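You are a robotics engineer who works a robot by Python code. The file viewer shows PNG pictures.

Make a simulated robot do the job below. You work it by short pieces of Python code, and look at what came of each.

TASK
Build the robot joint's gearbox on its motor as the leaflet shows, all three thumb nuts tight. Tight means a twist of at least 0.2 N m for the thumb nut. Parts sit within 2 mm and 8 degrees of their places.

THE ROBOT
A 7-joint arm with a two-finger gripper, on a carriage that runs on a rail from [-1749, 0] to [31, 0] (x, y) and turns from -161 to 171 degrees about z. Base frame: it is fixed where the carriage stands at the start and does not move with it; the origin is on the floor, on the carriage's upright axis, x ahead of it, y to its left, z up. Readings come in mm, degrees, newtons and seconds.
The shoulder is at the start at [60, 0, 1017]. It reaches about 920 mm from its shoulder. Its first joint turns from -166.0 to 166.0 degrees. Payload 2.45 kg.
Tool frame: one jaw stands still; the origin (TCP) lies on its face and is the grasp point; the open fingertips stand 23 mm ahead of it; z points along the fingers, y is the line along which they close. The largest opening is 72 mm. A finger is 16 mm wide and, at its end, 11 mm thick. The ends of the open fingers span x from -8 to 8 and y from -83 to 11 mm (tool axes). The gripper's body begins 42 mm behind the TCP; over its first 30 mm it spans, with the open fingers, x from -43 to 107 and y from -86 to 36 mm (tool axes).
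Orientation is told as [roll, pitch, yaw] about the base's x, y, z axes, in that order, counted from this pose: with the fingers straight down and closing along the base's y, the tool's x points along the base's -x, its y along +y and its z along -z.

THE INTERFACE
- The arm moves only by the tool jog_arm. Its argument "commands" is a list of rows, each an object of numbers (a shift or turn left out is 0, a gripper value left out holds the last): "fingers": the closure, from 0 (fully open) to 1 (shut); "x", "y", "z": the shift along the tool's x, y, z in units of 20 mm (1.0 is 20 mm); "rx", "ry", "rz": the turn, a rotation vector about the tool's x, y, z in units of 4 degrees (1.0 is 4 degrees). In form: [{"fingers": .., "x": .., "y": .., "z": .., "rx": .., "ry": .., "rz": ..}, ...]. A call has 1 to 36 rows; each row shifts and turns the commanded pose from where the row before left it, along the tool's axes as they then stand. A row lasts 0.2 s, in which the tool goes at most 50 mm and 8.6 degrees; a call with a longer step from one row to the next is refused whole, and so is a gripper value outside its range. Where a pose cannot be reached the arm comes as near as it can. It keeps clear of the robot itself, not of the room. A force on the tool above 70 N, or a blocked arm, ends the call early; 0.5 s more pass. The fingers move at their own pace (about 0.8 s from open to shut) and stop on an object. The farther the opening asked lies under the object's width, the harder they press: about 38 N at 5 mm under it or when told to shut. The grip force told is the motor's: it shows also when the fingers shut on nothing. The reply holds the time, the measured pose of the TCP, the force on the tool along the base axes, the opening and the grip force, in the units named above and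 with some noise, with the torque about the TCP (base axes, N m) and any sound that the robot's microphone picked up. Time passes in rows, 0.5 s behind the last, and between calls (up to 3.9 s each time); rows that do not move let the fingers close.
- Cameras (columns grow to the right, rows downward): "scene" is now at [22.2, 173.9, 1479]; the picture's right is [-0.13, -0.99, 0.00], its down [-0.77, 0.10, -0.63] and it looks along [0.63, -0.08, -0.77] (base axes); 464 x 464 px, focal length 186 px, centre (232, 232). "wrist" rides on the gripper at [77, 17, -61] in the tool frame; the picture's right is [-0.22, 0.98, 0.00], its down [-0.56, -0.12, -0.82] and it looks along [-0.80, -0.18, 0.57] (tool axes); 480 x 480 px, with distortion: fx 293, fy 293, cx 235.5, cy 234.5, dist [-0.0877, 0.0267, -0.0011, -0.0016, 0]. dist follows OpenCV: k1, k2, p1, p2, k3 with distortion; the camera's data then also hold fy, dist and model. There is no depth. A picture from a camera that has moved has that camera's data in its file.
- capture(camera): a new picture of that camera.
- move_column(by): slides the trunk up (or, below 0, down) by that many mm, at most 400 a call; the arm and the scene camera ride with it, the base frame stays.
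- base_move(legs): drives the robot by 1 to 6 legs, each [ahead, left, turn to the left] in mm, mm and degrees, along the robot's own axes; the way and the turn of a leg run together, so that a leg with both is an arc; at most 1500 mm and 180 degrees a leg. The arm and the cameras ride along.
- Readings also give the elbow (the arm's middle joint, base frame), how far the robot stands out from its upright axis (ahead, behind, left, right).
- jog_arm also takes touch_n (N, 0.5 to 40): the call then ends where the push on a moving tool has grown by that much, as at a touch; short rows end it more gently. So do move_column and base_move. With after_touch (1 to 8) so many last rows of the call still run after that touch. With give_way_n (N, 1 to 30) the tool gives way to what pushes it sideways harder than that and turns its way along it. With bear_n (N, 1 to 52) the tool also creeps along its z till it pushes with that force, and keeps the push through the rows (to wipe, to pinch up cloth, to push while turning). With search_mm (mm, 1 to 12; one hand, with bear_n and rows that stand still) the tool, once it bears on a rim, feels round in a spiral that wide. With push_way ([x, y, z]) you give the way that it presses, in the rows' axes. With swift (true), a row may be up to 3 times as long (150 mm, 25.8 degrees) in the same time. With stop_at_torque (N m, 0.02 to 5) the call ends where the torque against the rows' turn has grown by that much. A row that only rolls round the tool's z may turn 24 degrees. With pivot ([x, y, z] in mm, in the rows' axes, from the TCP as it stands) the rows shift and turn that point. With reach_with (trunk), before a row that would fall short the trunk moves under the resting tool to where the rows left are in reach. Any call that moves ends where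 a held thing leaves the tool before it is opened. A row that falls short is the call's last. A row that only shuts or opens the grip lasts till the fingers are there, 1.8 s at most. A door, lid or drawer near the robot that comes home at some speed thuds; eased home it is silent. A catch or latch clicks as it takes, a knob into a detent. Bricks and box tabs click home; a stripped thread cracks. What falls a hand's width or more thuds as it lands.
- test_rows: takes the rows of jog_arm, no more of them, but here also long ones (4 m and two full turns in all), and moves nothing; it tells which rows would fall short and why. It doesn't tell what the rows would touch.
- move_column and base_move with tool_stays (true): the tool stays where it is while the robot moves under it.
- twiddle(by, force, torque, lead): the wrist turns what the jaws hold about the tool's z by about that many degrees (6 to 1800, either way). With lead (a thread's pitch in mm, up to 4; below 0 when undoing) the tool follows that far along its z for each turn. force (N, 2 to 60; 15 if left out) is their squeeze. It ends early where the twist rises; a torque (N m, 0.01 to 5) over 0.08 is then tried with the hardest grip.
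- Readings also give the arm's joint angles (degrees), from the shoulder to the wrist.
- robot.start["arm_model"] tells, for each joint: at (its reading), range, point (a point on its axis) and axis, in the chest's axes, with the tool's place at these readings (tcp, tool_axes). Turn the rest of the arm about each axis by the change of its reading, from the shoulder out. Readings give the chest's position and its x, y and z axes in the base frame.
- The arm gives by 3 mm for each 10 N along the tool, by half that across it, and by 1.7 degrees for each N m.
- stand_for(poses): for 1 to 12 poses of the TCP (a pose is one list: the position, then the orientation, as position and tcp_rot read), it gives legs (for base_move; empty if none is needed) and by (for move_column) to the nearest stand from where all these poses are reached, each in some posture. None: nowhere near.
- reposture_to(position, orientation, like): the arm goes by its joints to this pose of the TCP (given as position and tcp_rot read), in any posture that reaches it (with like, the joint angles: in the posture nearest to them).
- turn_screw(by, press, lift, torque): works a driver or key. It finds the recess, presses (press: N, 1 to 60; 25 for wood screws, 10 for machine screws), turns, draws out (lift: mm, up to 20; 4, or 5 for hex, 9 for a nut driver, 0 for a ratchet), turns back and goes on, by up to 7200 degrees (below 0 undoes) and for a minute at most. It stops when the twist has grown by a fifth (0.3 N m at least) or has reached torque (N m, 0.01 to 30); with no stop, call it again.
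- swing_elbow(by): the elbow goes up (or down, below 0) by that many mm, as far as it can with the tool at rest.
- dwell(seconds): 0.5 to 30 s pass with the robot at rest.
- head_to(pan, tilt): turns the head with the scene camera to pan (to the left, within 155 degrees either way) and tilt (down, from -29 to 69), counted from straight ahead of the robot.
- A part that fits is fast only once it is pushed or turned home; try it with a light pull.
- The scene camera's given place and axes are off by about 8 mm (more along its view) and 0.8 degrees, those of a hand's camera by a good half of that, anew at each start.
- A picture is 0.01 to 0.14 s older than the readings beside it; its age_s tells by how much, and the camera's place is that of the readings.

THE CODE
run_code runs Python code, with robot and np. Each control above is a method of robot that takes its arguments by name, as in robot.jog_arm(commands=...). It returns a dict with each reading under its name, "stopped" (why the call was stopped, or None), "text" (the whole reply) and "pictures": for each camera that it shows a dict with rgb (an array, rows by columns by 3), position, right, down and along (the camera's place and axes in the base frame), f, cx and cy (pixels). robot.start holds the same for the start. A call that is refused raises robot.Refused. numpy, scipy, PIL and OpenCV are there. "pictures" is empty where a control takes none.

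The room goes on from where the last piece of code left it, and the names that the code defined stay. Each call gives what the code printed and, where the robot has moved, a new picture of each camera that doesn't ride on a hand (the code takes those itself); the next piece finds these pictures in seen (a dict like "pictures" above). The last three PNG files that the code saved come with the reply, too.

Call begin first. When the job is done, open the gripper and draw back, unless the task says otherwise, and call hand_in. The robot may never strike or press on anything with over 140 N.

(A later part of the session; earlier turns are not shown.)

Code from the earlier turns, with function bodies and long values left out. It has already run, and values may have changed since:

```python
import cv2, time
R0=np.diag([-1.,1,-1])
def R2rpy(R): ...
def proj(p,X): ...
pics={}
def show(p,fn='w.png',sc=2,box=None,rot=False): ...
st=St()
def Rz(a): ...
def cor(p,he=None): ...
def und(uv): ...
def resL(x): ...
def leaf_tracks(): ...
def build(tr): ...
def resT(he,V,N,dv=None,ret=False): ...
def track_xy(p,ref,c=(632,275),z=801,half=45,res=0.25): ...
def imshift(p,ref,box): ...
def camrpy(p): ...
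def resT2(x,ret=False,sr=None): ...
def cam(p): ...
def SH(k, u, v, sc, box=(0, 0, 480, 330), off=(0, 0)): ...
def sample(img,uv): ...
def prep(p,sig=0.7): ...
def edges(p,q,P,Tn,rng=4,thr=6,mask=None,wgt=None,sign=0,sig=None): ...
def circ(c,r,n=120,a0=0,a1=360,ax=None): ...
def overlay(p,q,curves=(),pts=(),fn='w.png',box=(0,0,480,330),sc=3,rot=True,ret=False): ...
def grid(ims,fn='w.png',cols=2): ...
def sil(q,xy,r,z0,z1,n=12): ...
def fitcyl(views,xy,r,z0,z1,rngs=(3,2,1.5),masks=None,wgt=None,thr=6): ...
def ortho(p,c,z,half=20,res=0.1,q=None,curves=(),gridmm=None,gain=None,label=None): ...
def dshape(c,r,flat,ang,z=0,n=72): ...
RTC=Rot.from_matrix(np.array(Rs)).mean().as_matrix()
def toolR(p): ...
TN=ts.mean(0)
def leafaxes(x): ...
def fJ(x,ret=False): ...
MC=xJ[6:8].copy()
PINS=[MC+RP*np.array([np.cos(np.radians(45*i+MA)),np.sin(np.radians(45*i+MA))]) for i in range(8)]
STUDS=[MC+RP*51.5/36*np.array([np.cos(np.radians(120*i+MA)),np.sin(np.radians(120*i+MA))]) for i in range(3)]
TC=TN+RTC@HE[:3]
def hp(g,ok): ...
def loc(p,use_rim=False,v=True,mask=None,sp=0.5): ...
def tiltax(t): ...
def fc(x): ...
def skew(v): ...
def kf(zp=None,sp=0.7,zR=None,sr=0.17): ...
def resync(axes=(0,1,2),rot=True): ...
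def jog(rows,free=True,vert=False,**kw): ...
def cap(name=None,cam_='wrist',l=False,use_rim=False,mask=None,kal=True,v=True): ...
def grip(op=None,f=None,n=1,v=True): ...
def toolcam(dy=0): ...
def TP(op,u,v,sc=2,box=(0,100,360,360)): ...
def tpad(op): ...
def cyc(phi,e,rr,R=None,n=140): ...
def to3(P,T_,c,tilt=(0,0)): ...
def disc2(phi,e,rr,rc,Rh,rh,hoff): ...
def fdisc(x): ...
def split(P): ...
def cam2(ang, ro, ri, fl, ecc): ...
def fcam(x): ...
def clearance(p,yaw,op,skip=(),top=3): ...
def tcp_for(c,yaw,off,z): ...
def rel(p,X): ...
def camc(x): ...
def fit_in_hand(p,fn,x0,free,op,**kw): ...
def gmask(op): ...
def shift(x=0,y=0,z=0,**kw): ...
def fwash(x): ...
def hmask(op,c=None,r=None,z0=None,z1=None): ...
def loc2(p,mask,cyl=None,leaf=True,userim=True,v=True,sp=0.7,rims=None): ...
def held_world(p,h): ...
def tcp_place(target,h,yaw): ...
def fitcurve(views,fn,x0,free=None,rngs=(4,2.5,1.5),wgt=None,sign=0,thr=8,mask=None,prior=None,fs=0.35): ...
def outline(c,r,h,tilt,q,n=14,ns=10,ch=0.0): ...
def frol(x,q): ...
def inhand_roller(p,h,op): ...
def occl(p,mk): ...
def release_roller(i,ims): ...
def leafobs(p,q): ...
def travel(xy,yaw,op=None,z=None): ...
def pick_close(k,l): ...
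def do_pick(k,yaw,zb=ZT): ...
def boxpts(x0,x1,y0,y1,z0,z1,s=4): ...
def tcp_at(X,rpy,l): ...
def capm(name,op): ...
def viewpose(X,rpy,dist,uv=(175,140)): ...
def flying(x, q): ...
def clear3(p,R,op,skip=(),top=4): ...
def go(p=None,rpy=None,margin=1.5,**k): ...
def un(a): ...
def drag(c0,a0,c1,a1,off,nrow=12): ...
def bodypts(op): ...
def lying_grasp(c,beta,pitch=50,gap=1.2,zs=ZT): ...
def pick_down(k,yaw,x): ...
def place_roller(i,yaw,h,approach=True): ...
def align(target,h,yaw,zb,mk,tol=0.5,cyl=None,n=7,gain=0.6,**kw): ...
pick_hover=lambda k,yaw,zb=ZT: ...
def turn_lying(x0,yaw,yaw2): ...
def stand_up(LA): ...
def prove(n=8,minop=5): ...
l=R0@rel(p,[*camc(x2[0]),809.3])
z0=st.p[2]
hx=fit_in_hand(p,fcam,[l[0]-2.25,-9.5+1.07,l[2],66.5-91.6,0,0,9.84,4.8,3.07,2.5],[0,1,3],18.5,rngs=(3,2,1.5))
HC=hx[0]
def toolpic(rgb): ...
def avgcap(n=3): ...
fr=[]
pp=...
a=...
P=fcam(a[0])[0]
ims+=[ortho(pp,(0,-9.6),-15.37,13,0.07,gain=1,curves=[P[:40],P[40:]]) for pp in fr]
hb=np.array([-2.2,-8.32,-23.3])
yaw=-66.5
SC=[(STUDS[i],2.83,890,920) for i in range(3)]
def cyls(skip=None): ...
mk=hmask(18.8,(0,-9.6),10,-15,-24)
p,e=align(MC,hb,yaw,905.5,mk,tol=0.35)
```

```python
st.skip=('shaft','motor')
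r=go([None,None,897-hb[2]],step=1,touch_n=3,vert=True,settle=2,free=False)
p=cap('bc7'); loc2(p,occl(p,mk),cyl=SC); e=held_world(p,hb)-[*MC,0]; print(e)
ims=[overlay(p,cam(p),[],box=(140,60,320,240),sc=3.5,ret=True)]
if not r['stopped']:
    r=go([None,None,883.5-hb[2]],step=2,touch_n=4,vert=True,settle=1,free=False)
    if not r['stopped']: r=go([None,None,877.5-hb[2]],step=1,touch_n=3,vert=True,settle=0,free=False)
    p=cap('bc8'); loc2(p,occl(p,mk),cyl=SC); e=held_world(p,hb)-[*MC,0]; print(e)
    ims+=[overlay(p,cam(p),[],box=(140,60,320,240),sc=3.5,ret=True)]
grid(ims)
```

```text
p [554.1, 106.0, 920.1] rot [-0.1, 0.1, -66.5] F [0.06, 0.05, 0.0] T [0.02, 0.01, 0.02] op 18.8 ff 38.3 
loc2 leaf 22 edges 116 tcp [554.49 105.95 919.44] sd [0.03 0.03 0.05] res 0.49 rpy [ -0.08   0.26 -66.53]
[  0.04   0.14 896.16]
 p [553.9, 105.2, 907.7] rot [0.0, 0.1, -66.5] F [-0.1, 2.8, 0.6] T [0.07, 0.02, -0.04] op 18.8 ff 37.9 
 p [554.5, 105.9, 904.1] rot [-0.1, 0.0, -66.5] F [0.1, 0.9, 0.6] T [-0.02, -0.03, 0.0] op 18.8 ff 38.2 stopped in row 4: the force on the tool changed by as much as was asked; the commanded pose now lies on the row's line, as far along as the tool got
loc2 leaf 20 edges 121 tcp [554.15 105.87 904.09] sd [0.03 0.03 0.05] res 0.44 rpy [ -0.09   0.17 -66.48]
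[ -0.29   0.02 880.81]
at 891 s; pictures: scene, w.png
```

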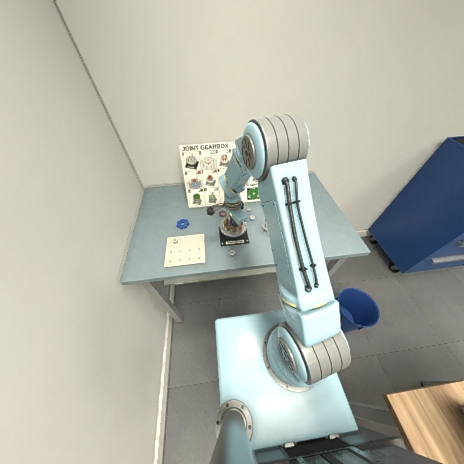

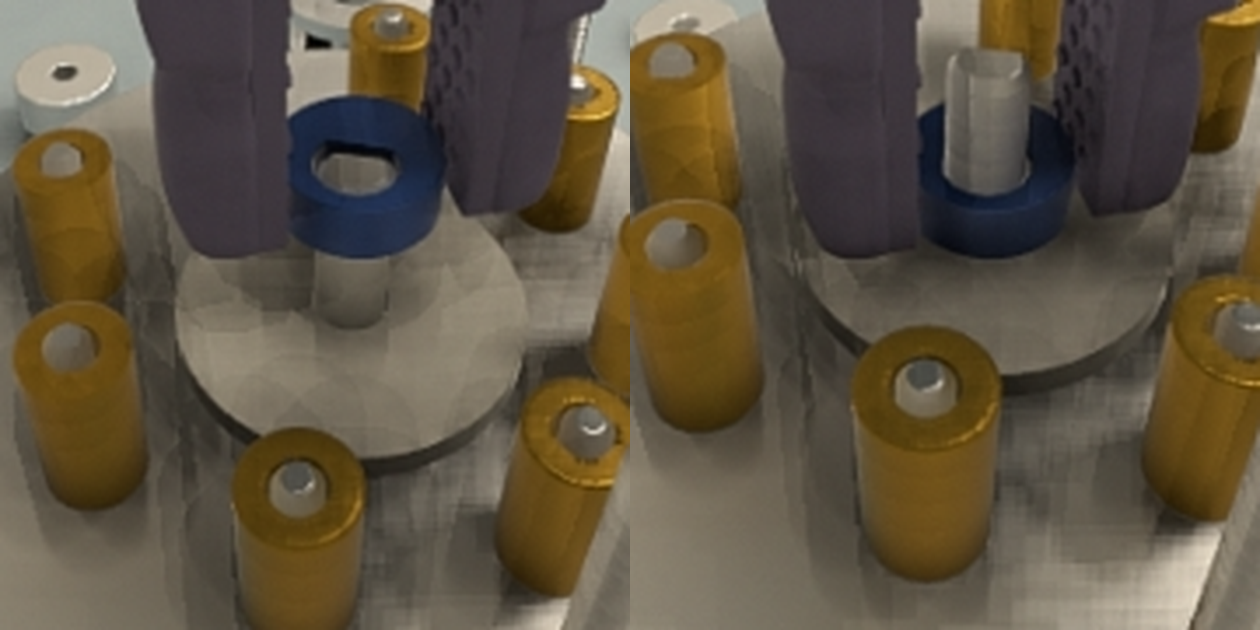

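```python
grip(22.4); shift(y=1.0,v=False,margin=-1); r=go([None,None,930],step=3,touch_n=4,vert=True,margin=-1); st.skip=()
go([None,None,965],v=False); grip(60,v=False)
vs=[]
for i,rpy in enumerate([[0,12,-40],[0,12,30]]):
    t=viewpose([*MC,888],rpy,175,(185,130)); go(t,rpy,v=False); vs.append(capm(f'bc9{i}',60))
x=fitcurve(vs,lambda x: circ(x[:3],x[3],40),[MC[0],MC[1]-2.5,888.4,9.8],rngs=(3,2,1.5),wgt=(-1,0,1)); print(x,x[0][:2]-MC)
grid([ortho(p,MC,888.4,24,0.08,curves=[circ(x[0][:3],x[0][3])[0]]) for p in vs]+[ortho(p,MC,903.2,8,0.03,gain=1,curves=[dshape(MC,4.5,2.7,-90)]) for p in vs])
```

```text
grip 0.688 p [554.2, 106.7, 903.8] rot [0.0, 0.1, -66.5] F [0.45, 0.45, 0.03] T [0.01, 0.02, 0.0] op 23.0 ff 0.0 
 p [554.7, 106.9, 930.8] rot [0.0, 0.0, -66.5] F [-0.32, -0.22, 0.01] T [-0.01, 0.01, 0.0] op 23.0 ff 0.1 
loc2 leaf 49 edges 171 tcp [572.45 123.58 965.56] sd [0.03 0.03 0.05] res 0.6 rpy [ -0.01  11.94 -39.92]
loc2 leaf 29 edges 164 tcp [537.08 136.01 964.59] sd [0.04 0.05 0.07] res 0.96 rpy [ 0.17 11.85 30.02]
(array([545.34, 101.79, 887.99,   9.87]), 0.21, 74) [-0.54 -2.8 ]
at 900 s; pictures: scene, w.png
```

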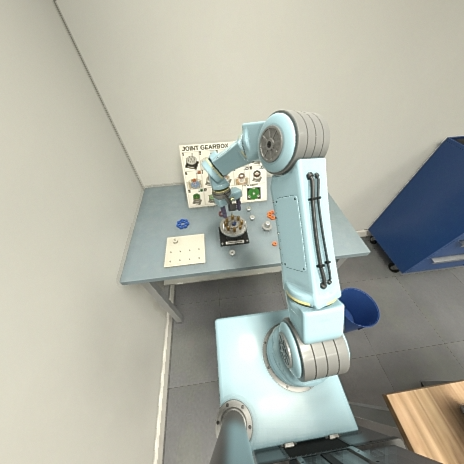

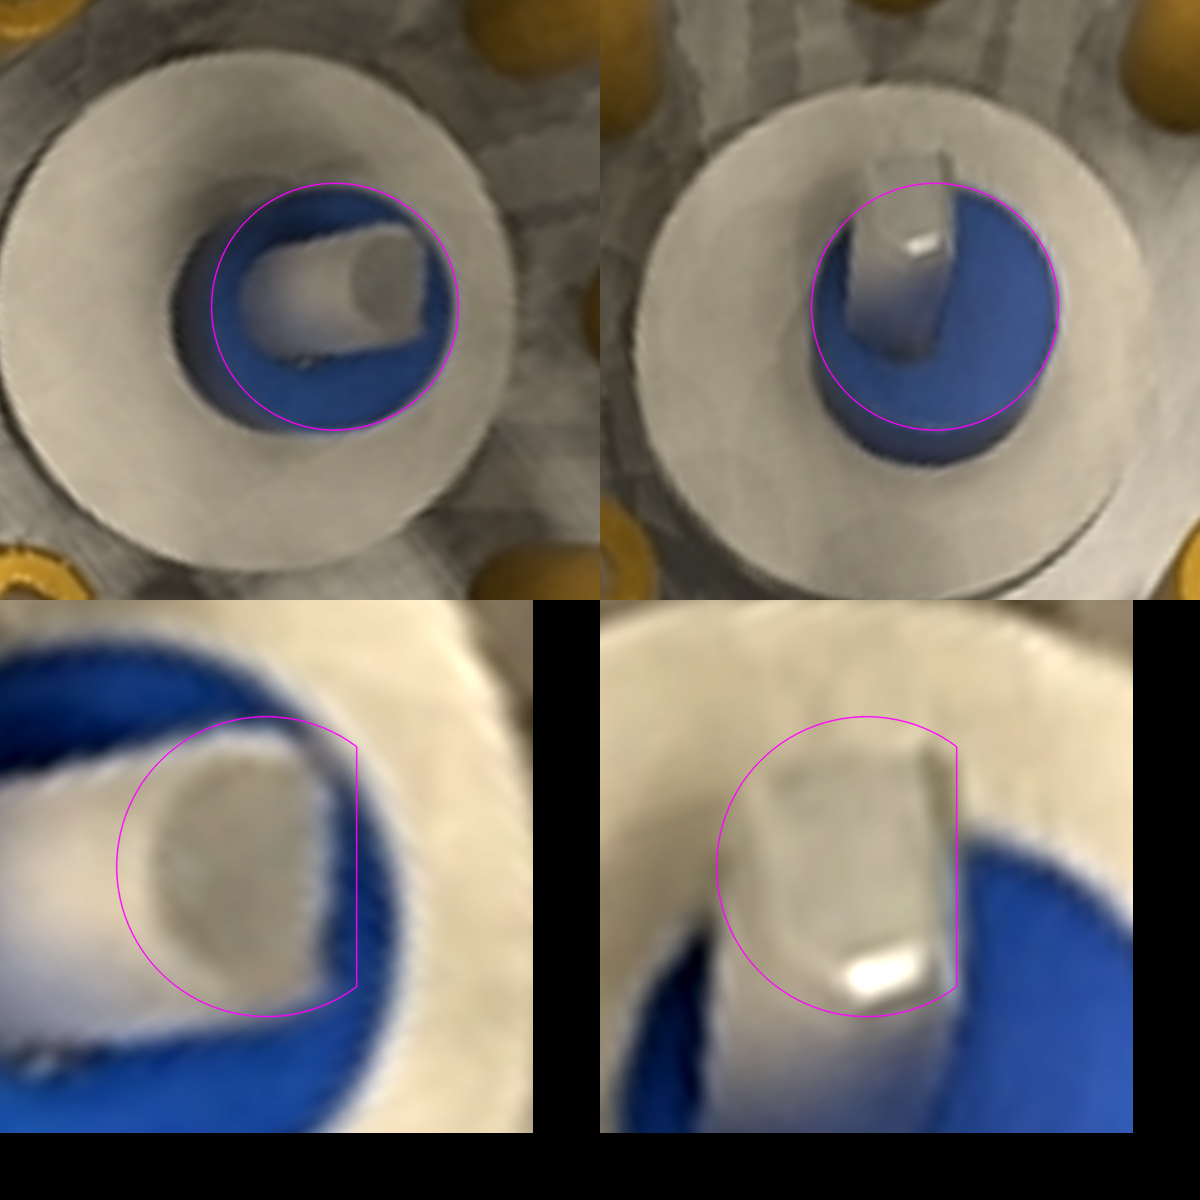

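```python
for p in vs:
    for a in [(False,True),(True,False)]:
        pp=dict(p); loc2(pp,occl(pp,gmask(60)),leaf=a[0],userim=a[1],cyl=SC if a[1] else [])
        if a[1]: print('  cam',fitcurve([pp],lambda x: circ(x[:3],x[3],40),[MC[0],MC[1]-2.5,888.2,9.85],free=[0,1],rngs=(3,2,1.5),wgt=(-1,0,1))[0][:2]-MC)
t=viewpose([*MC,888],[0,28,0],175,(185,140)); go(t,[0,28,0],v=False); p=cap('bc10'); loc2(p,occl(p,gmask(60)),leaf=False,cyl=[])
x=fitcurve([p],lambda x: circ(x[:3],x[3],40),[MC[0],MC[1]-2.5,888.2,9.85],free=[0,1,3],rngs=(3,2,1.5),wgt=(-1,0,1)); print(x,x[0][:2]-MC)
print('shaft',fitcyl(vs+['r8','w8','bc7'],MC,4.4,889,894))
grid([ortho(p,MC,888.2,24,0.08,curves=[circ(x[0][:3],x[0][3])[0]]),ortho(p,MC,897.3,45,0.15,curves=[circ([*a,897.3],5.9)[0] for a in PINS])])
P,_=cyc(0,2.42,6.71,n=2000); m=(P.real>20)&(abs(P.imag)<8); print('valley support',P.real[m].max(),'lobe',-P.real.min())
```

```text
loc2 leaf 0 edges 169 tcp [572.44 123.54 965.91] sd [0.03 0.04 0.1 ] res 0.54 rpy [ -0.01  11.94 -39.92]
  cam [-0.68 -2.83]
loc2 leaf 49 edges 0 tcp [572.91 123.57 965.25] sd [0.14 0.07 0.08] res 0.26 rpy [ -0.01  11.94 -39.92]
loc2 leaf 0 edges 158 tcp [537.14 135.86 964.83] sd [0.04 0.04 0.11] res 0.84 rpy [ 0.17 11.85 30.02]
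  cam [-0.4 -3. ]
loc2 leaf 29 edges 0 tcp [536.63 136.64 964.67] sd [0.22 0.06 0.15] res 0.23 rpy [ 0.17 11.85 30.02]
loc2 leaf 0 edges 129 tcp [569.23 137.9  960.21] sd [0.04 0.04 0.11] res 0.28 rpy [-0.09 27.88  0.04]
(array([545.13, 101.72, 888.2 ,   9.85]), 0.03, 40) [-0.74 -2.87]
shaft (array([545.81, 104.67,   4.44]), np.float64(0.21987484662159004), 94)
valley support 29.185664266941917 lobe 31.5878094619613
at 902 s; pictures: scene, w.png
```

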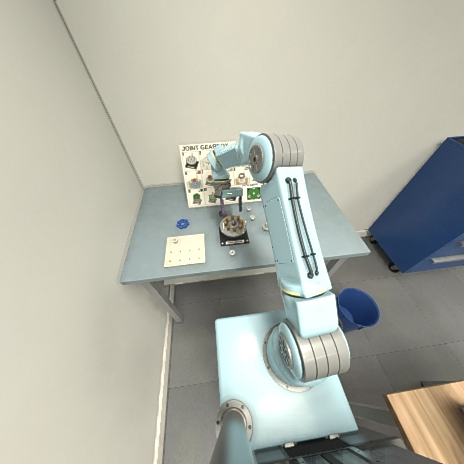

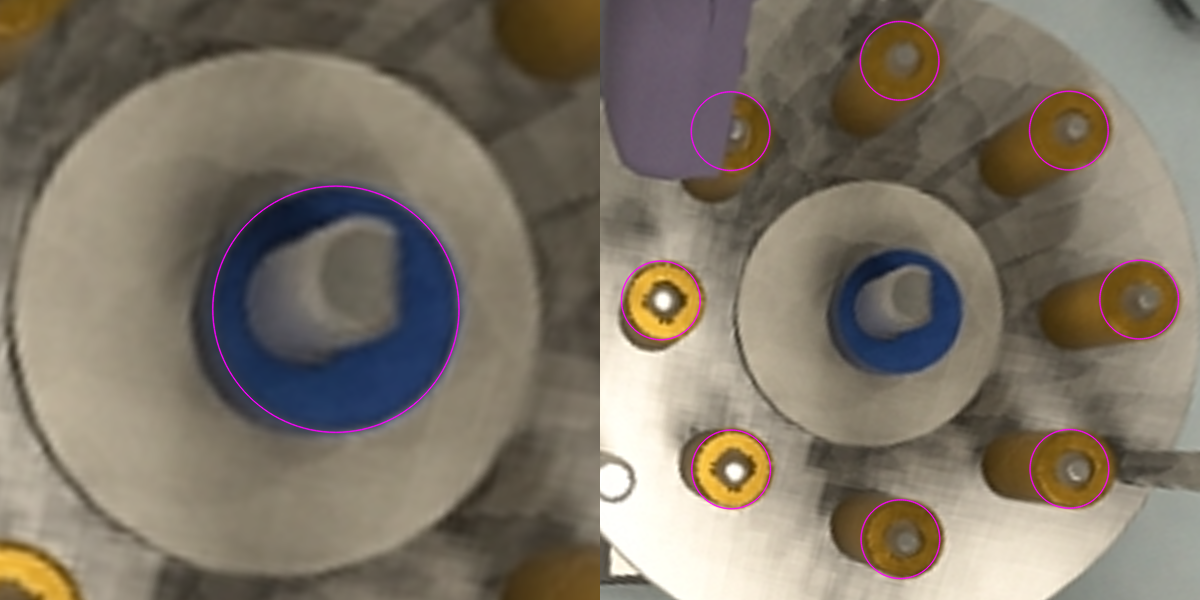

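```python
vs2=[]
for i,rpy in enumerate([[0,10,85],[0,10,130]]):
    t=viewpose([*MC,888],rpy,165,(200,130)); go([None,None,970],v=False); go([t[0],t[1],970],rpy,v=False); go(t,v=False); p=cap(f'bc11{i}')
    p['rgb']=np.mean([p['rgb']]+[robot.capture(camera='wrist')['pictures']['wrist']['rgb'] for _ in range(5)],0).round().astype(np.uint8)
    loc2(p,occl(p,gmask(60)),leaf=False,cyl=SC); vs2.append(p)
    x=fitcurve([p],lambda x: circ(x[:3],x[3],40),[MC[0]-.5,MC[1]-2.7,888.2,9.85],free=[0,1],rngs=(3,2,1.5),wgt=(-1,0,1)); print(x[0][:2]-MC)
x=fitcurve(vs+vs2+['bc10'],lambda x: circ(x[:3],x[3],40),[MC[0]-.5,MC[1]-2.7,888.2,9.85],rngs=(3,2,1.5),wgt=(-1,0,1)); print(x,x[0][:2]-MC)
grid([ortho(p,MC,x[0][2],13,0.04,gain=1) for p in vs2]+[ortho(p,MC,x[0][2],13,0.04,gain=1,curves=[circ(x[0][:3],x[0][3])[0],dshape(MC,4.45,2.7,-90)]) for p in vs2])
```

```text
loc2 leaf 0 edges 140 tcp [524.29 113.44 958.02] sd [0.03 0.03 0.09] res 0.37 rpy [-0.14 10.29 84.95]
[-0.44 -2.54]
loc2 leaf 0 edges 162 tcp [524.69  95.35 958.88] sd [0.03 0.03 0.09] res 0.42 rpy [ -0.26  10.   129.99]
[-0.46 -2.7 ]
(array([545.31, 101.87, 888.3 ,   9.86]), 0.24, 182) [-0.57 -2.72]
at 909 s; pictures: scene, w.png
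```

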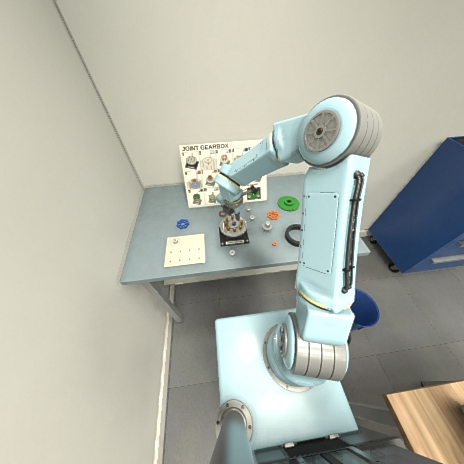

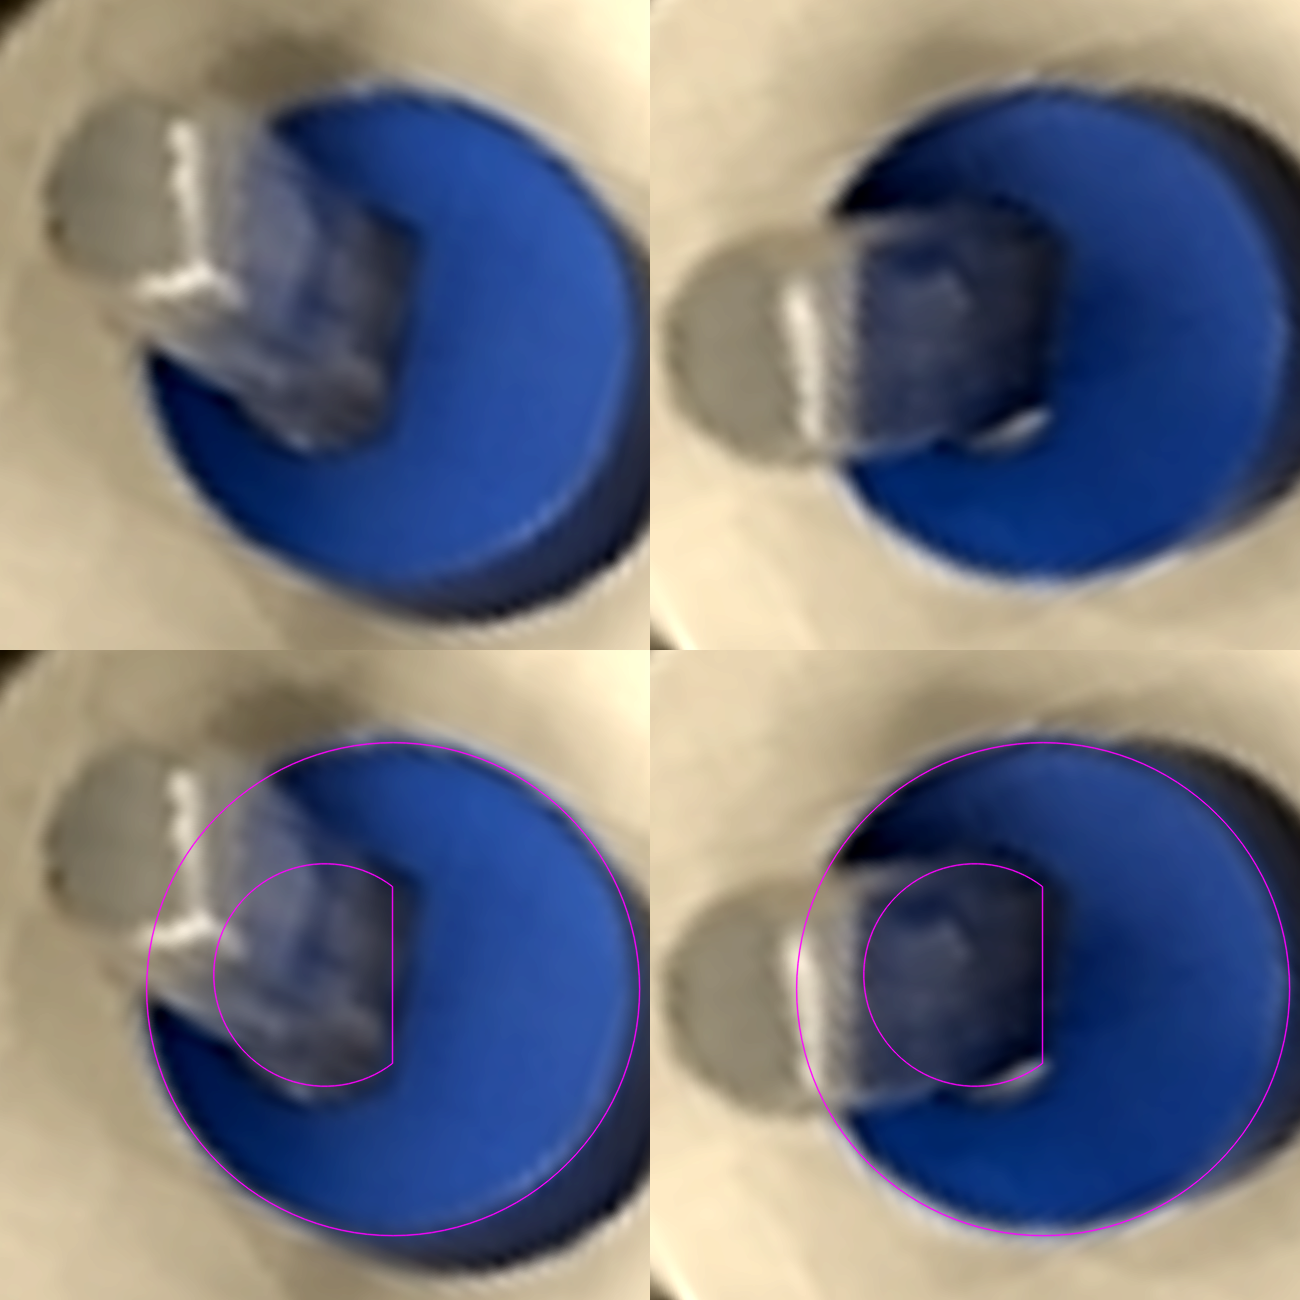

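```python
import inspect
p=capm('bc120',60)
ims=[ortho(n,MC,888.3,half=14,res=0.05,gain=1) for n in ['bc110','bc111','bc120']]
grid(ims,'a.png',3)
show(p,'b.png',sc=2,rot=True)
show(pics['l0'],'c.png',sc=2)
```

```text
loc2 leaf 0 edges 163 tcp [524.69  95.37 958.87] sd [0.03 0.03 0.08] res 0.42 rpy [ -0.26  10.   129.99]
at 909 s; pictures: a.png, b.png, c.png
```

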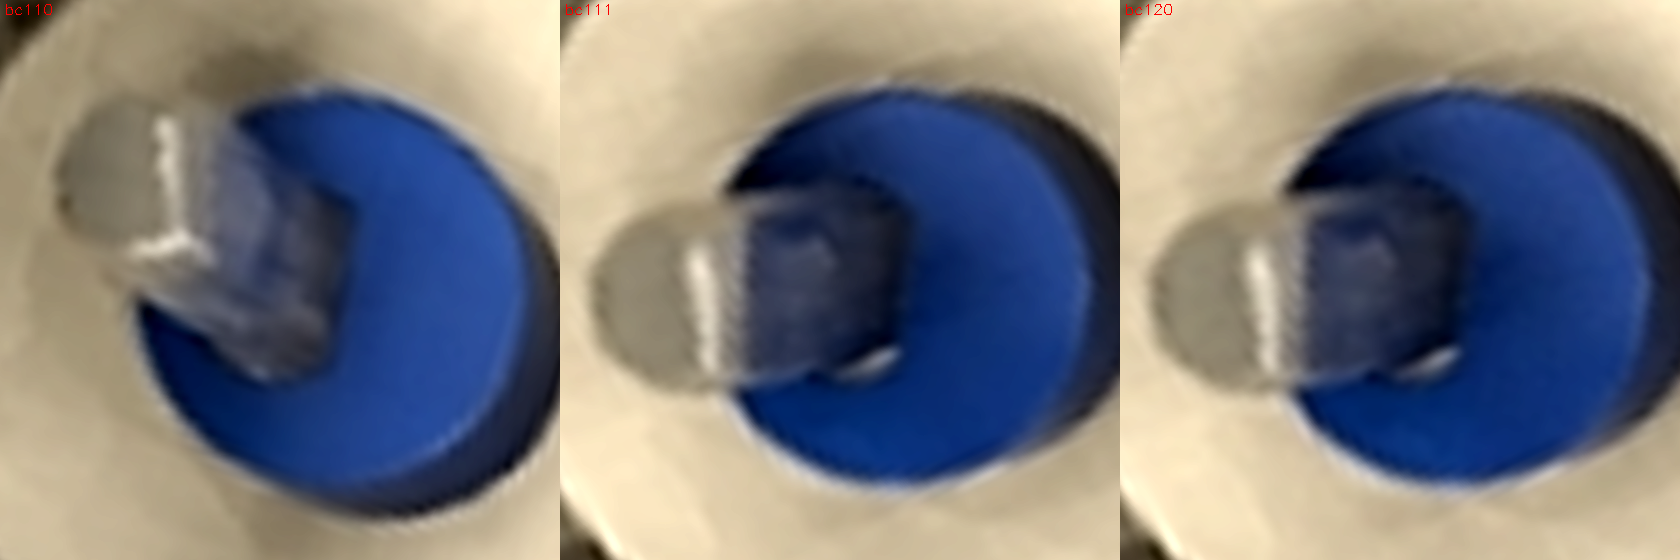

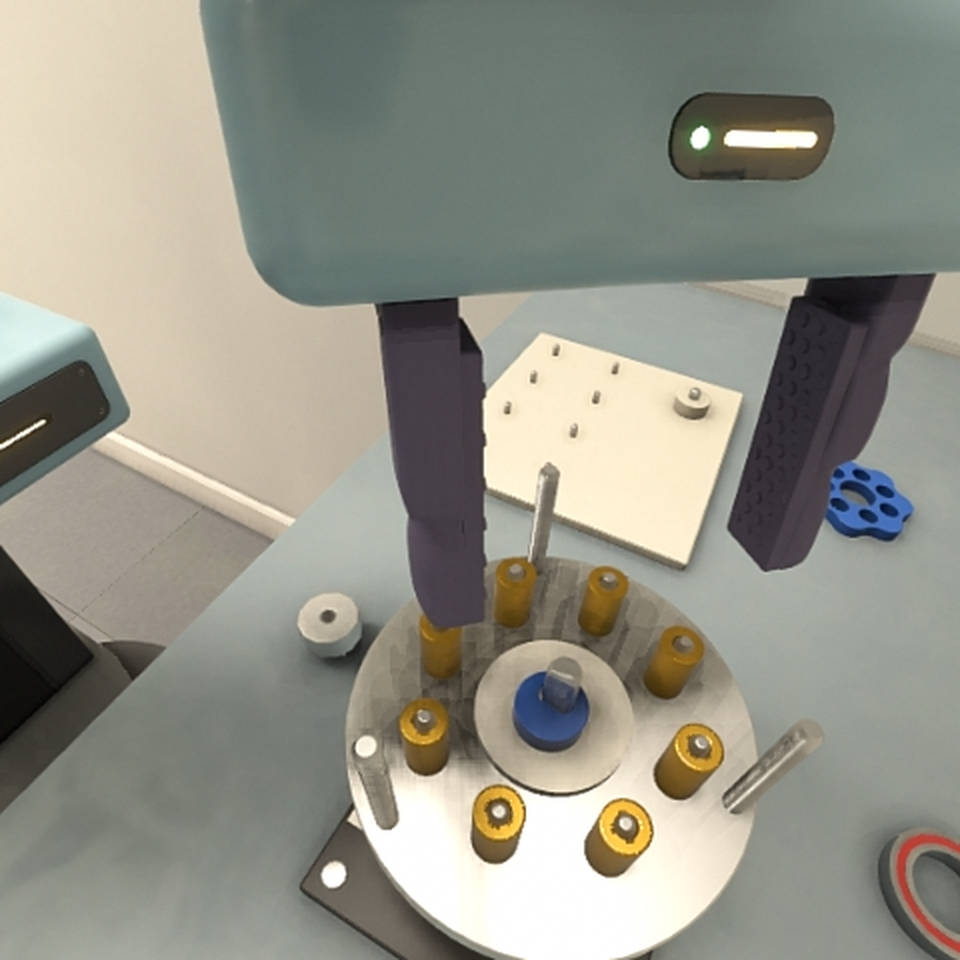

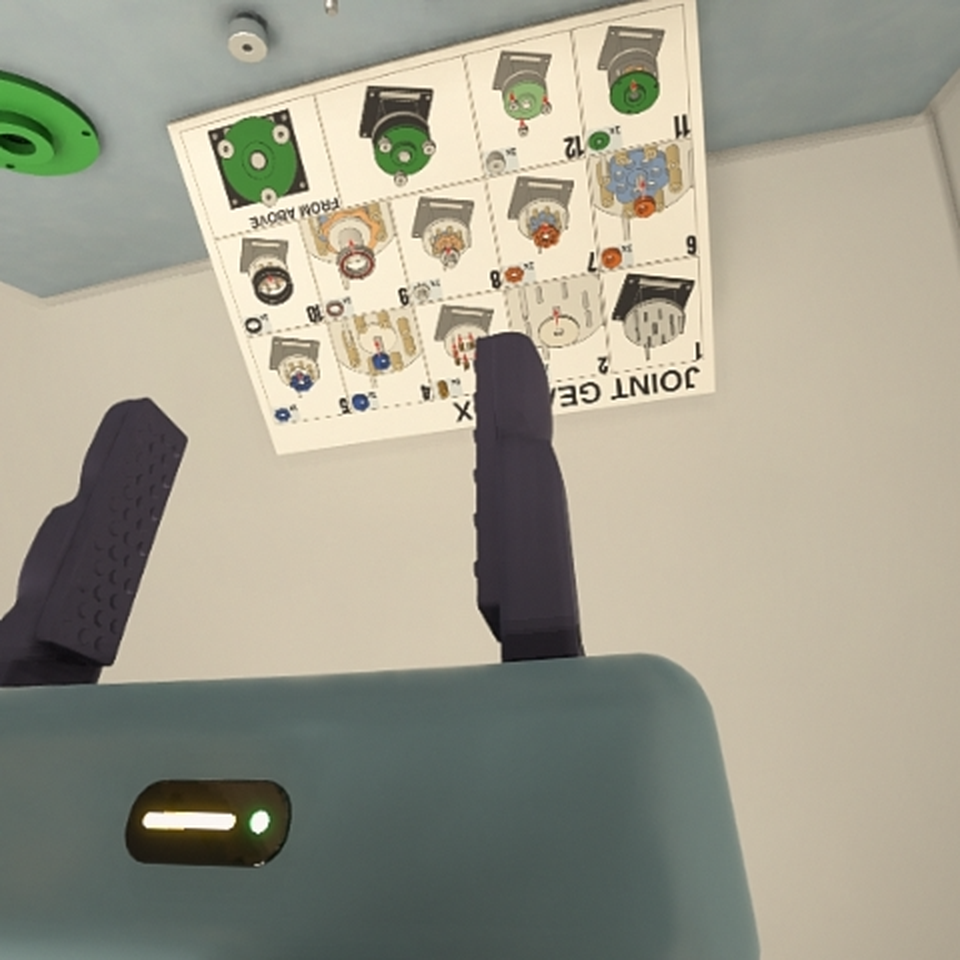

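```python
names=['d-135','d-90','d-45','d0','d45','d90','d135','m90','m135','r8','bc110','bc120']
ims=[]
for n in names:
    p=pics[n]; print(n,np.round(p['tcp'],0),np.round(p['rot'],0),np.round(np.linalg.norm(cam(p)['position']-[*MC,903]),0))
    ims.append(ortho(n,MC,903.2,half=8,res=0.04,gain=1))
grid(ims,'a.png',4)
```

```text
d-135 [654. 290. 966.] [  -0.   -0. -135.] 318.0
d-90 [632. 306. 931.] [ -0.   0. -90.] 314.0
d-45 [605. 298. 931.] [  0.   0. -45.] 280.0
d0 [589. 279. 931.] [0. 0. 0.] 214.0
d45 [596. 250. 930.] [ 0.  0. 45.] 137.0
d90 [619. 235. 931.] [-0.  0. 90.] 117.0
d135 [646. 241. 930.] [ -0.   0. 135.] 184.0
m90 [558.  70. 964.] [-0. -0. 90.] 171.0
m135 [580.  74. 964.] [ -0.  -0. 135.] 180.0
r8 [535. 112. 975.] [ 0. 12. -0.] 173.0
bc110 [525. 114. 958.] [ 0. 10. 85.] 152.0
bc120 [526.  96. 959.] [ -0.  10. 130.] 153.0
at 909 s; pictures: a.png
```

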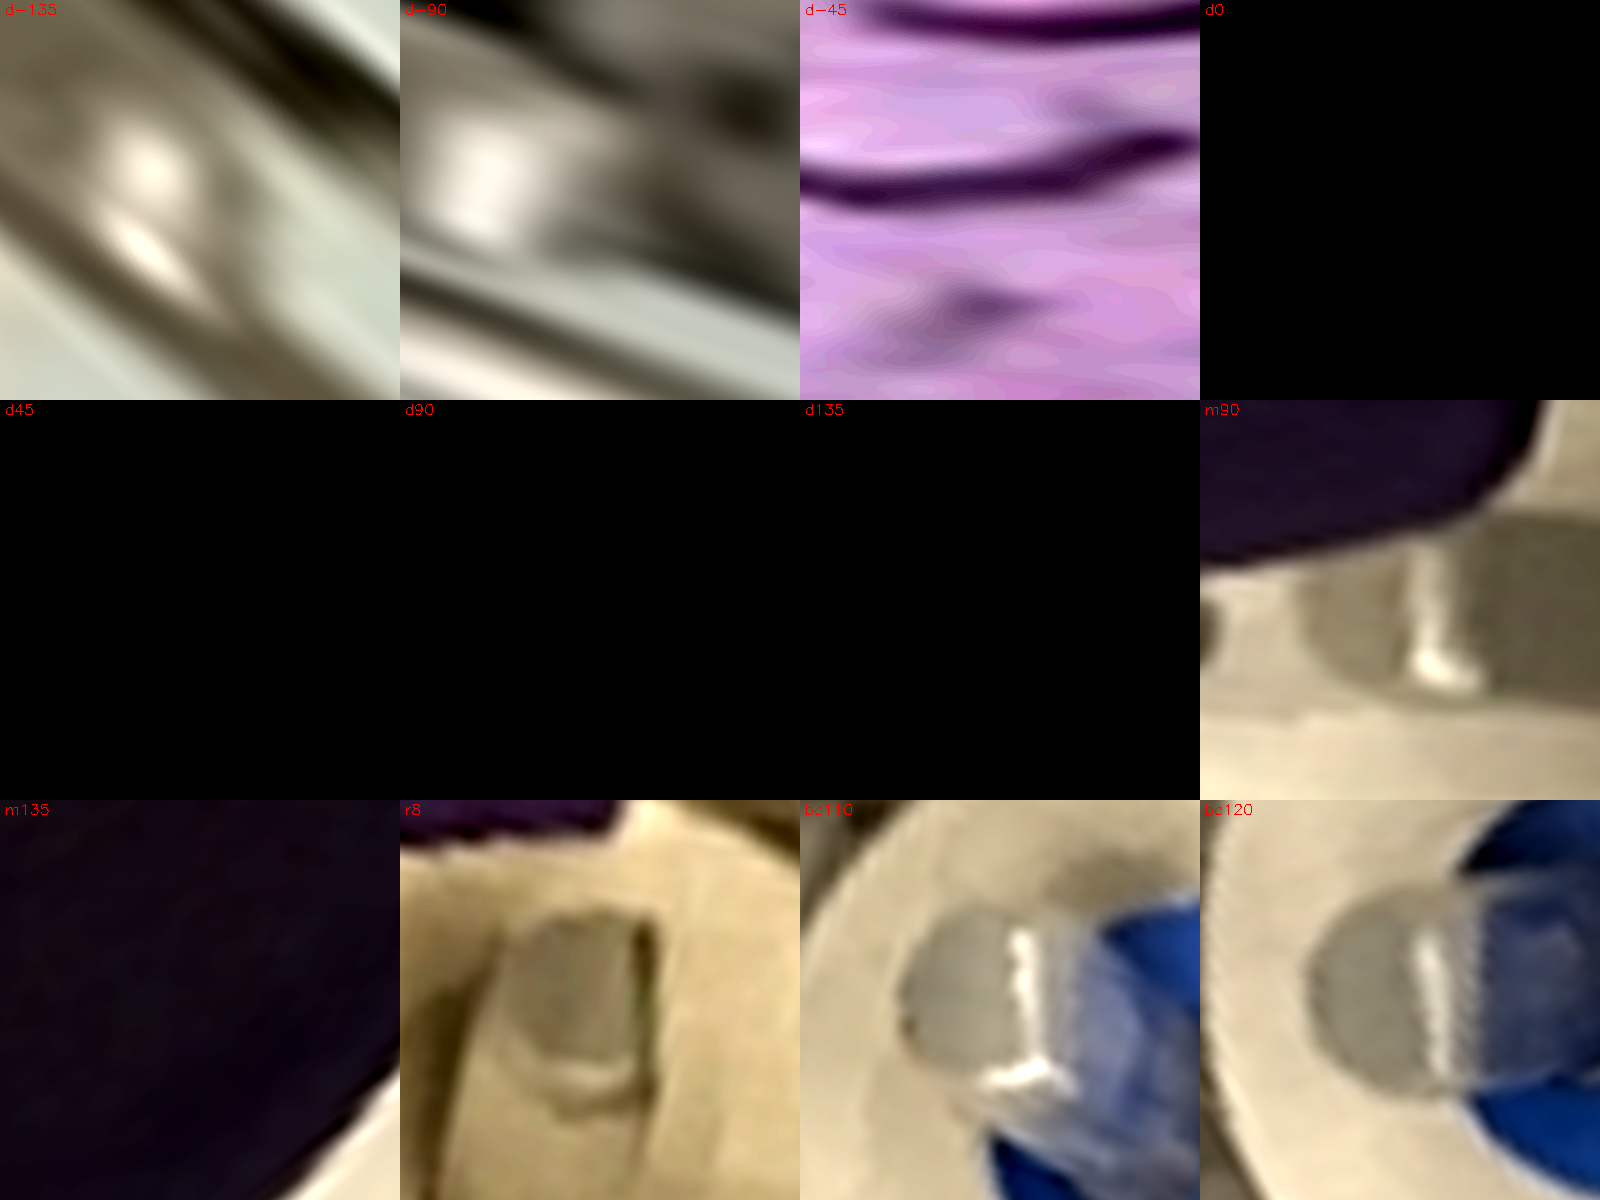

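```python
CB=np.array(MC)+[-0.57,-2.72]
yaw=153
st.skip=()
go([None,None,965],[0,0,140],fingers=1-23.5/71.8,v=False)
T=tcp_for(CB,yaw,9.85+1.2,904.1)
print(T,clear3(T,[0,0,yaw],23.5,skip=('motor',)))
print(clear3(tcp_for(CB,162,9.85+1.2,904.1),[0,0,162],23.5,skip=('motor',)))
go([T[0],T[1],945],[0,0,yaw])
go([None,None,930],step=8)
p=capm('bd0',23.5)
print(rel(p,[*CB,888.3]))
show(p,'a.png',sc=3,box=(60,20,400,330),rot=True)
```

```text
[540.29  92.03 904.1 ] [(1.7, 'pin5', 'fix'), (2.8, 'pin6', 'fix'), (4.4, 'pin1', 'mov'), (5.8, 'shaft', 'mov')]
[(1.2, 'pin6', 'fix'), (3.5, 'pin5', 'fix'), (4.8, 'pin2', 'mov'), (5.3, 'pin1', 'mov')]
 p [539.7, 91.7, 945.1] rot [0.1, -0.1, 152.8] F [0.21, -0.02, 0.22] T [0.01, 0.01, 0.03] op 23.4 ff 0.1 
 p [540.4, 91.2, 930.2] rot [0.1, -0.1, 152.8] F [0.19, -0.22, 0.04] T [0.04, -0.03, 0.0] op 23.4 ff 0.1 
loc2 leaf 0 edges 155 tcp [540.76  90.82 930.47] sd [0.03 0.03 0.08] res 0.63 rpy [  0.1    0.01 152.73]
[ -1.03 -11.98  42.15]
at 912 s; pictures: scene, a.png
```

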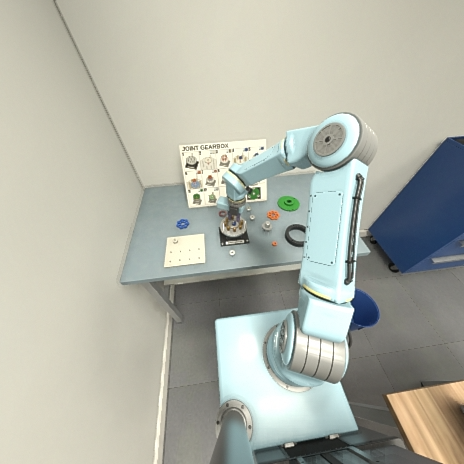

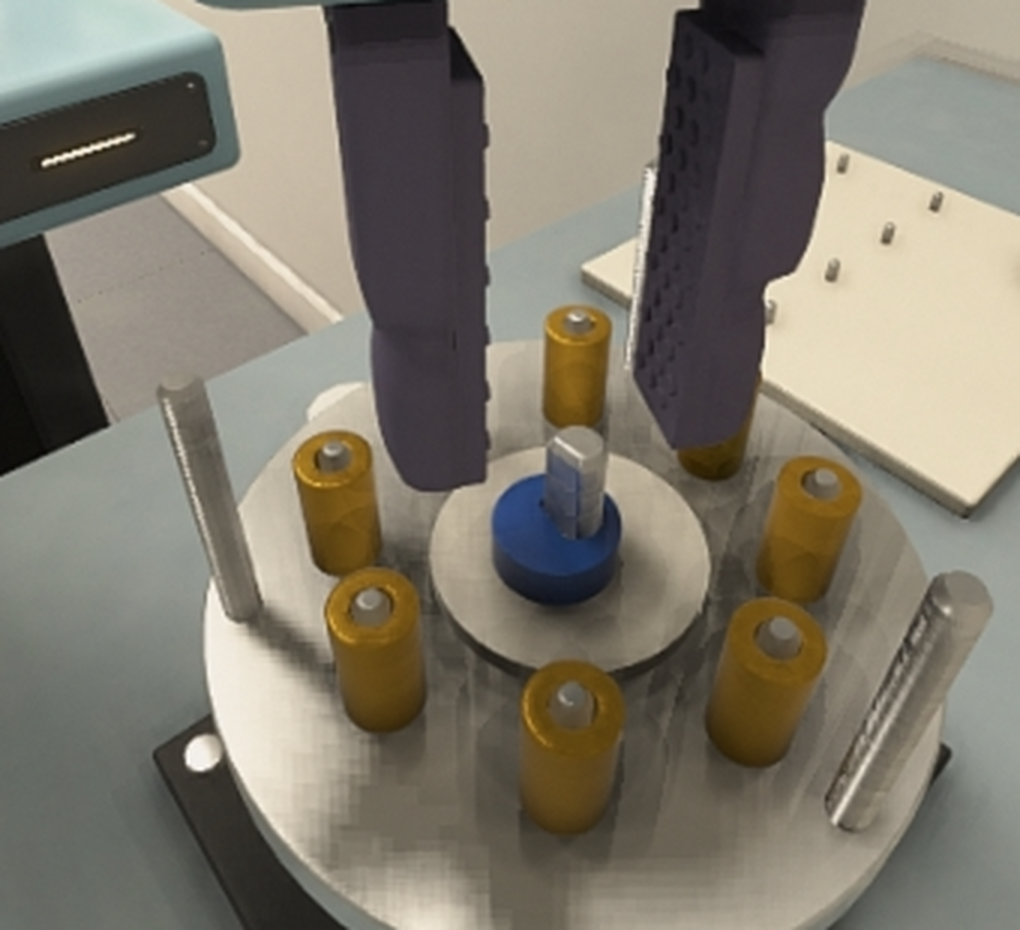

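```python
st.skip=('motor','shaft')
h=(0,-10.7,0)
p,e=align(CB,h,153,930,gmask(23.5),tol=0.35)
go([None,None,912],step=3,touch_n=3,vert=True,margin=0.5)
p=capm('bd1',23.5); print(rel(p,[*CB,888.3]))
show(p,'a.png',sc=3,box=(60,20,400,330),rot=True)
```

```text
align err [ 0.36 -1.54  0.47] sd [0.03 0.03 0.08] rpy [  0.1    0.01 152.73]
  align err [-0.2  -0.05  0.1 ] sd [0.03 0.03 0.07] rpy [  0.09  -0.11 152.76]
 p [540.4, 93.5, 911.3] rot [0.1, 0.1, 152.9] F [0.13, -0.06, 0.4] T [0.0, -0.05, 0.01] op 23.4 ff 0.0 
loc2 leaf 0 edges 146 tcp [540.34  92.69 911.83] sd [0.03 0.03 0.08] res 0.72 rpy [  0.06   0.03 152.72]
[  0.19 -10.46  23.52]
at 916 s; pictures: scene, a.png
```

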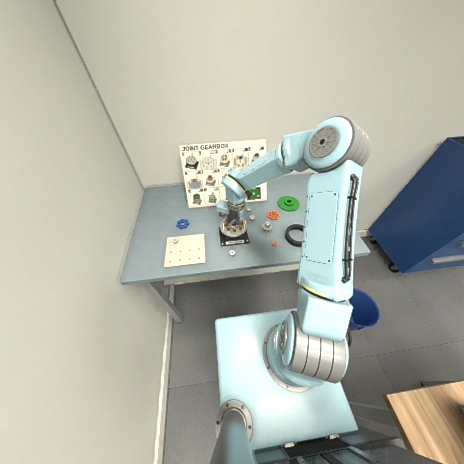

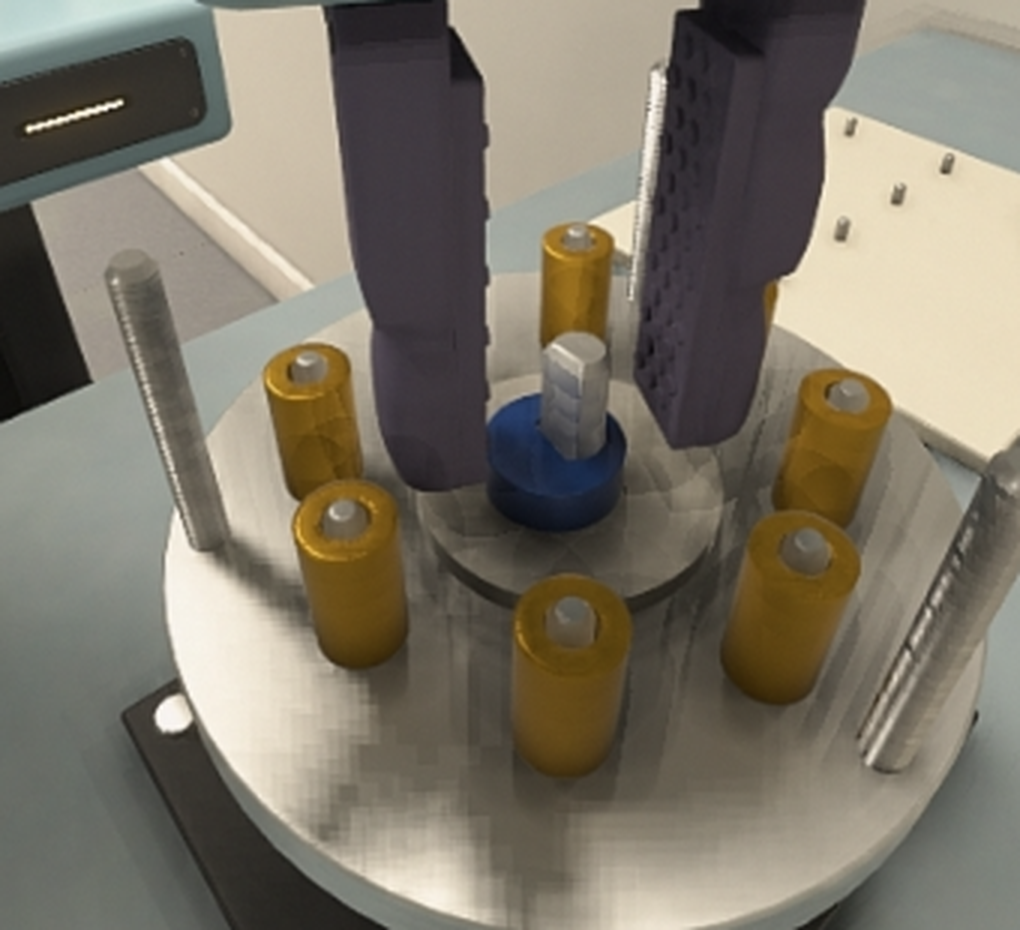

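```python
go([None,None,904.4],step=1.5,touch_n=2,vert=True,margin=0.3)
p=capm('bd2',23.5); print(rel(p,[*CB,888.3]))
def camfit(p,x0=None,v=True):
    x0=[*CB,888.3,9.85] if x0 is None else x0
    mk=occl(p,gmask(p['op']))
    q=cam(p); P=np.vstack([circ([*MC,z],5.2,16)[0] for z in (888,904)]); cv2.fillConvexPoly(mk,cv2.convexHull(np.round(proj(q,P)).astype(np.int32)),1)
    return fitcurve([p],fc,x0,free=[0,1],mask=mk,rngs=(2.5,1.5))
x,res,n=camfit(p); print(x[:2]-MC,res,n)
grid([ortho(p,MC,888.3,half=14,res=0.05,gain=1,curves=[fc(x)[0]]),ortho(p,MC,888.3,half=14,res=0.05,gain=1)],'a.png')
```

```text
p [540.5, 94.3, 904.1] rot [0.1, 0.1, 152.9] F [0.06, 0.27, 0.07] T [-0.03, -0.01, 0.03] op 23.4 ff 0.1 
loc2 leaf 0 edges 139 tcp [540.47  92.52 904.2 ] sd [0.03 0.03 0.08] res 0.82 rpy [  0.13  -0.07 152.8 ]
[  0.04 -10.56  15.87]
[-0.54 -2.87] 0.07 23
at 917 s; pictures: scene, a.png
```

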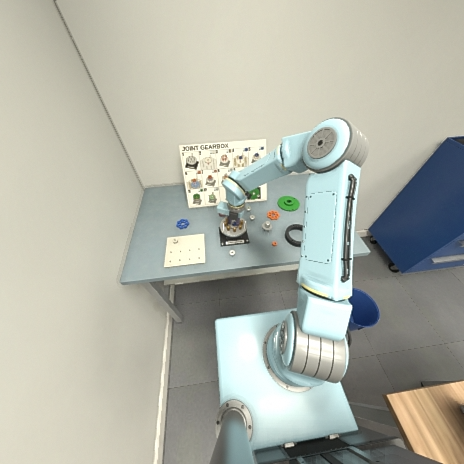

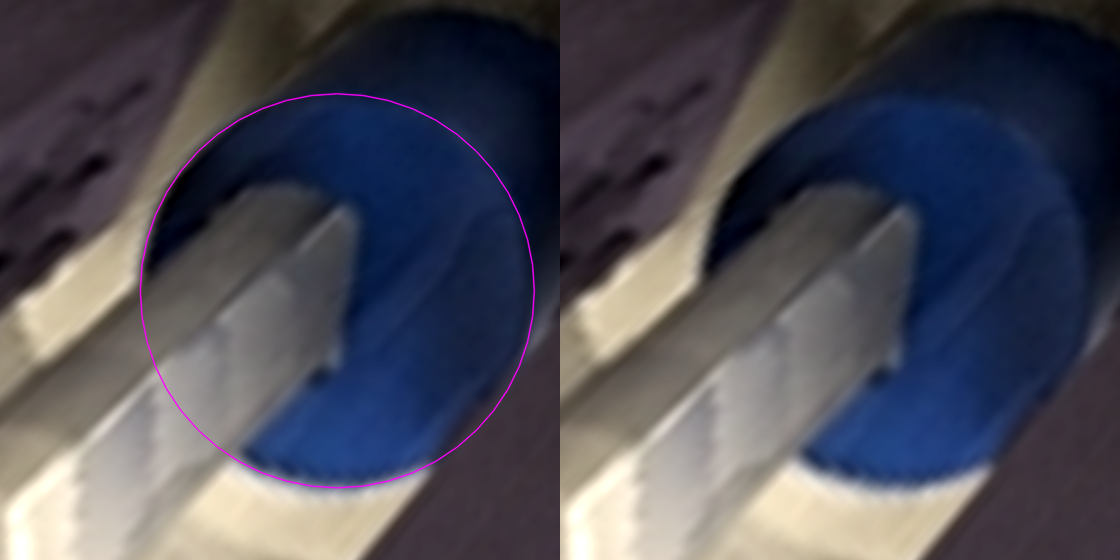

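```python
shift(y=-0.7,free=False,margin=0.2)
r=grip(18.2,n=2)
p=capm('bd3',19); x,res,n=camfit(p); print(x[:2]-MC,res,n, rel(p,x[:3]))
ims=[ortho(p,MC,888.3,half=14,res=0.05,gain=1)]
c=x[:2]; 
tgt=np.array(MC)+[0,-2.45]
newp=tgt+(Rz(8.5)@np.r_[p['ttcp'][:2]-c,0])[:2]
d=newp-p['ttcp'][:2]; print('move',d)
y0=R2rpy(st.R)[2]
go([st.p[0]+d[0],st.p[1]+d[1],None],[0,0,y0+8.5],astep=1.5,free=False,margin=0.2,settle=3)
p=capm('bd4',19); x,res,n=camfit(p); print(x[:2]-MC,res,n, rel(p,x[:3]))
ims.append(ortho(p,MC,888.3,half=14,res=0.05,gain=1))
grid(ims,'a.png')
```

```text
p [540.3, 93.7, 904.3] rot [0.2, 0.0, 152.8] F [0.63, -0.93, 0.1] T [-0.02, 0.01, -0.02] op 23.4 ff 0.0 
grip 0.747 p [540.4, 93.9, 904.3] rot [0.1, 0.0, 152.8] F [0.11, -0.15, 0.16] T [0.01, 0.0, -0.03] op 19.4 ff 5.9 
loc2 leaf 0 edges 133 tcp [540.71  93.35 904.41] sd [0.03 0.03 0.07] res 0.59 rpy [  0.09   0.06 152.81]
[-0.55 -2.82] 0.18 15 [ 0.24 -9.63 16.1 ]
move [ 1.84 -0.22]
 p [542.8, 93.6, 903.5] rot [0.2, 0.0, 161.4] F [-0.27, -0.24, 0.13] T [0.01, -0.02, -0.01] op 19.4 ff 6.1 
loc2 leaf 0 edges 141 tcp [542.68  93.22 904.53] sd [0.02 0.02 0.06] res 0.44 rpy [  0.15   0.04 161.42]
[-0.02 -2.49] 0.13 15 [ 0.17 -9.47 16.21]
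at 921 s; pictures: scene, a.png
```

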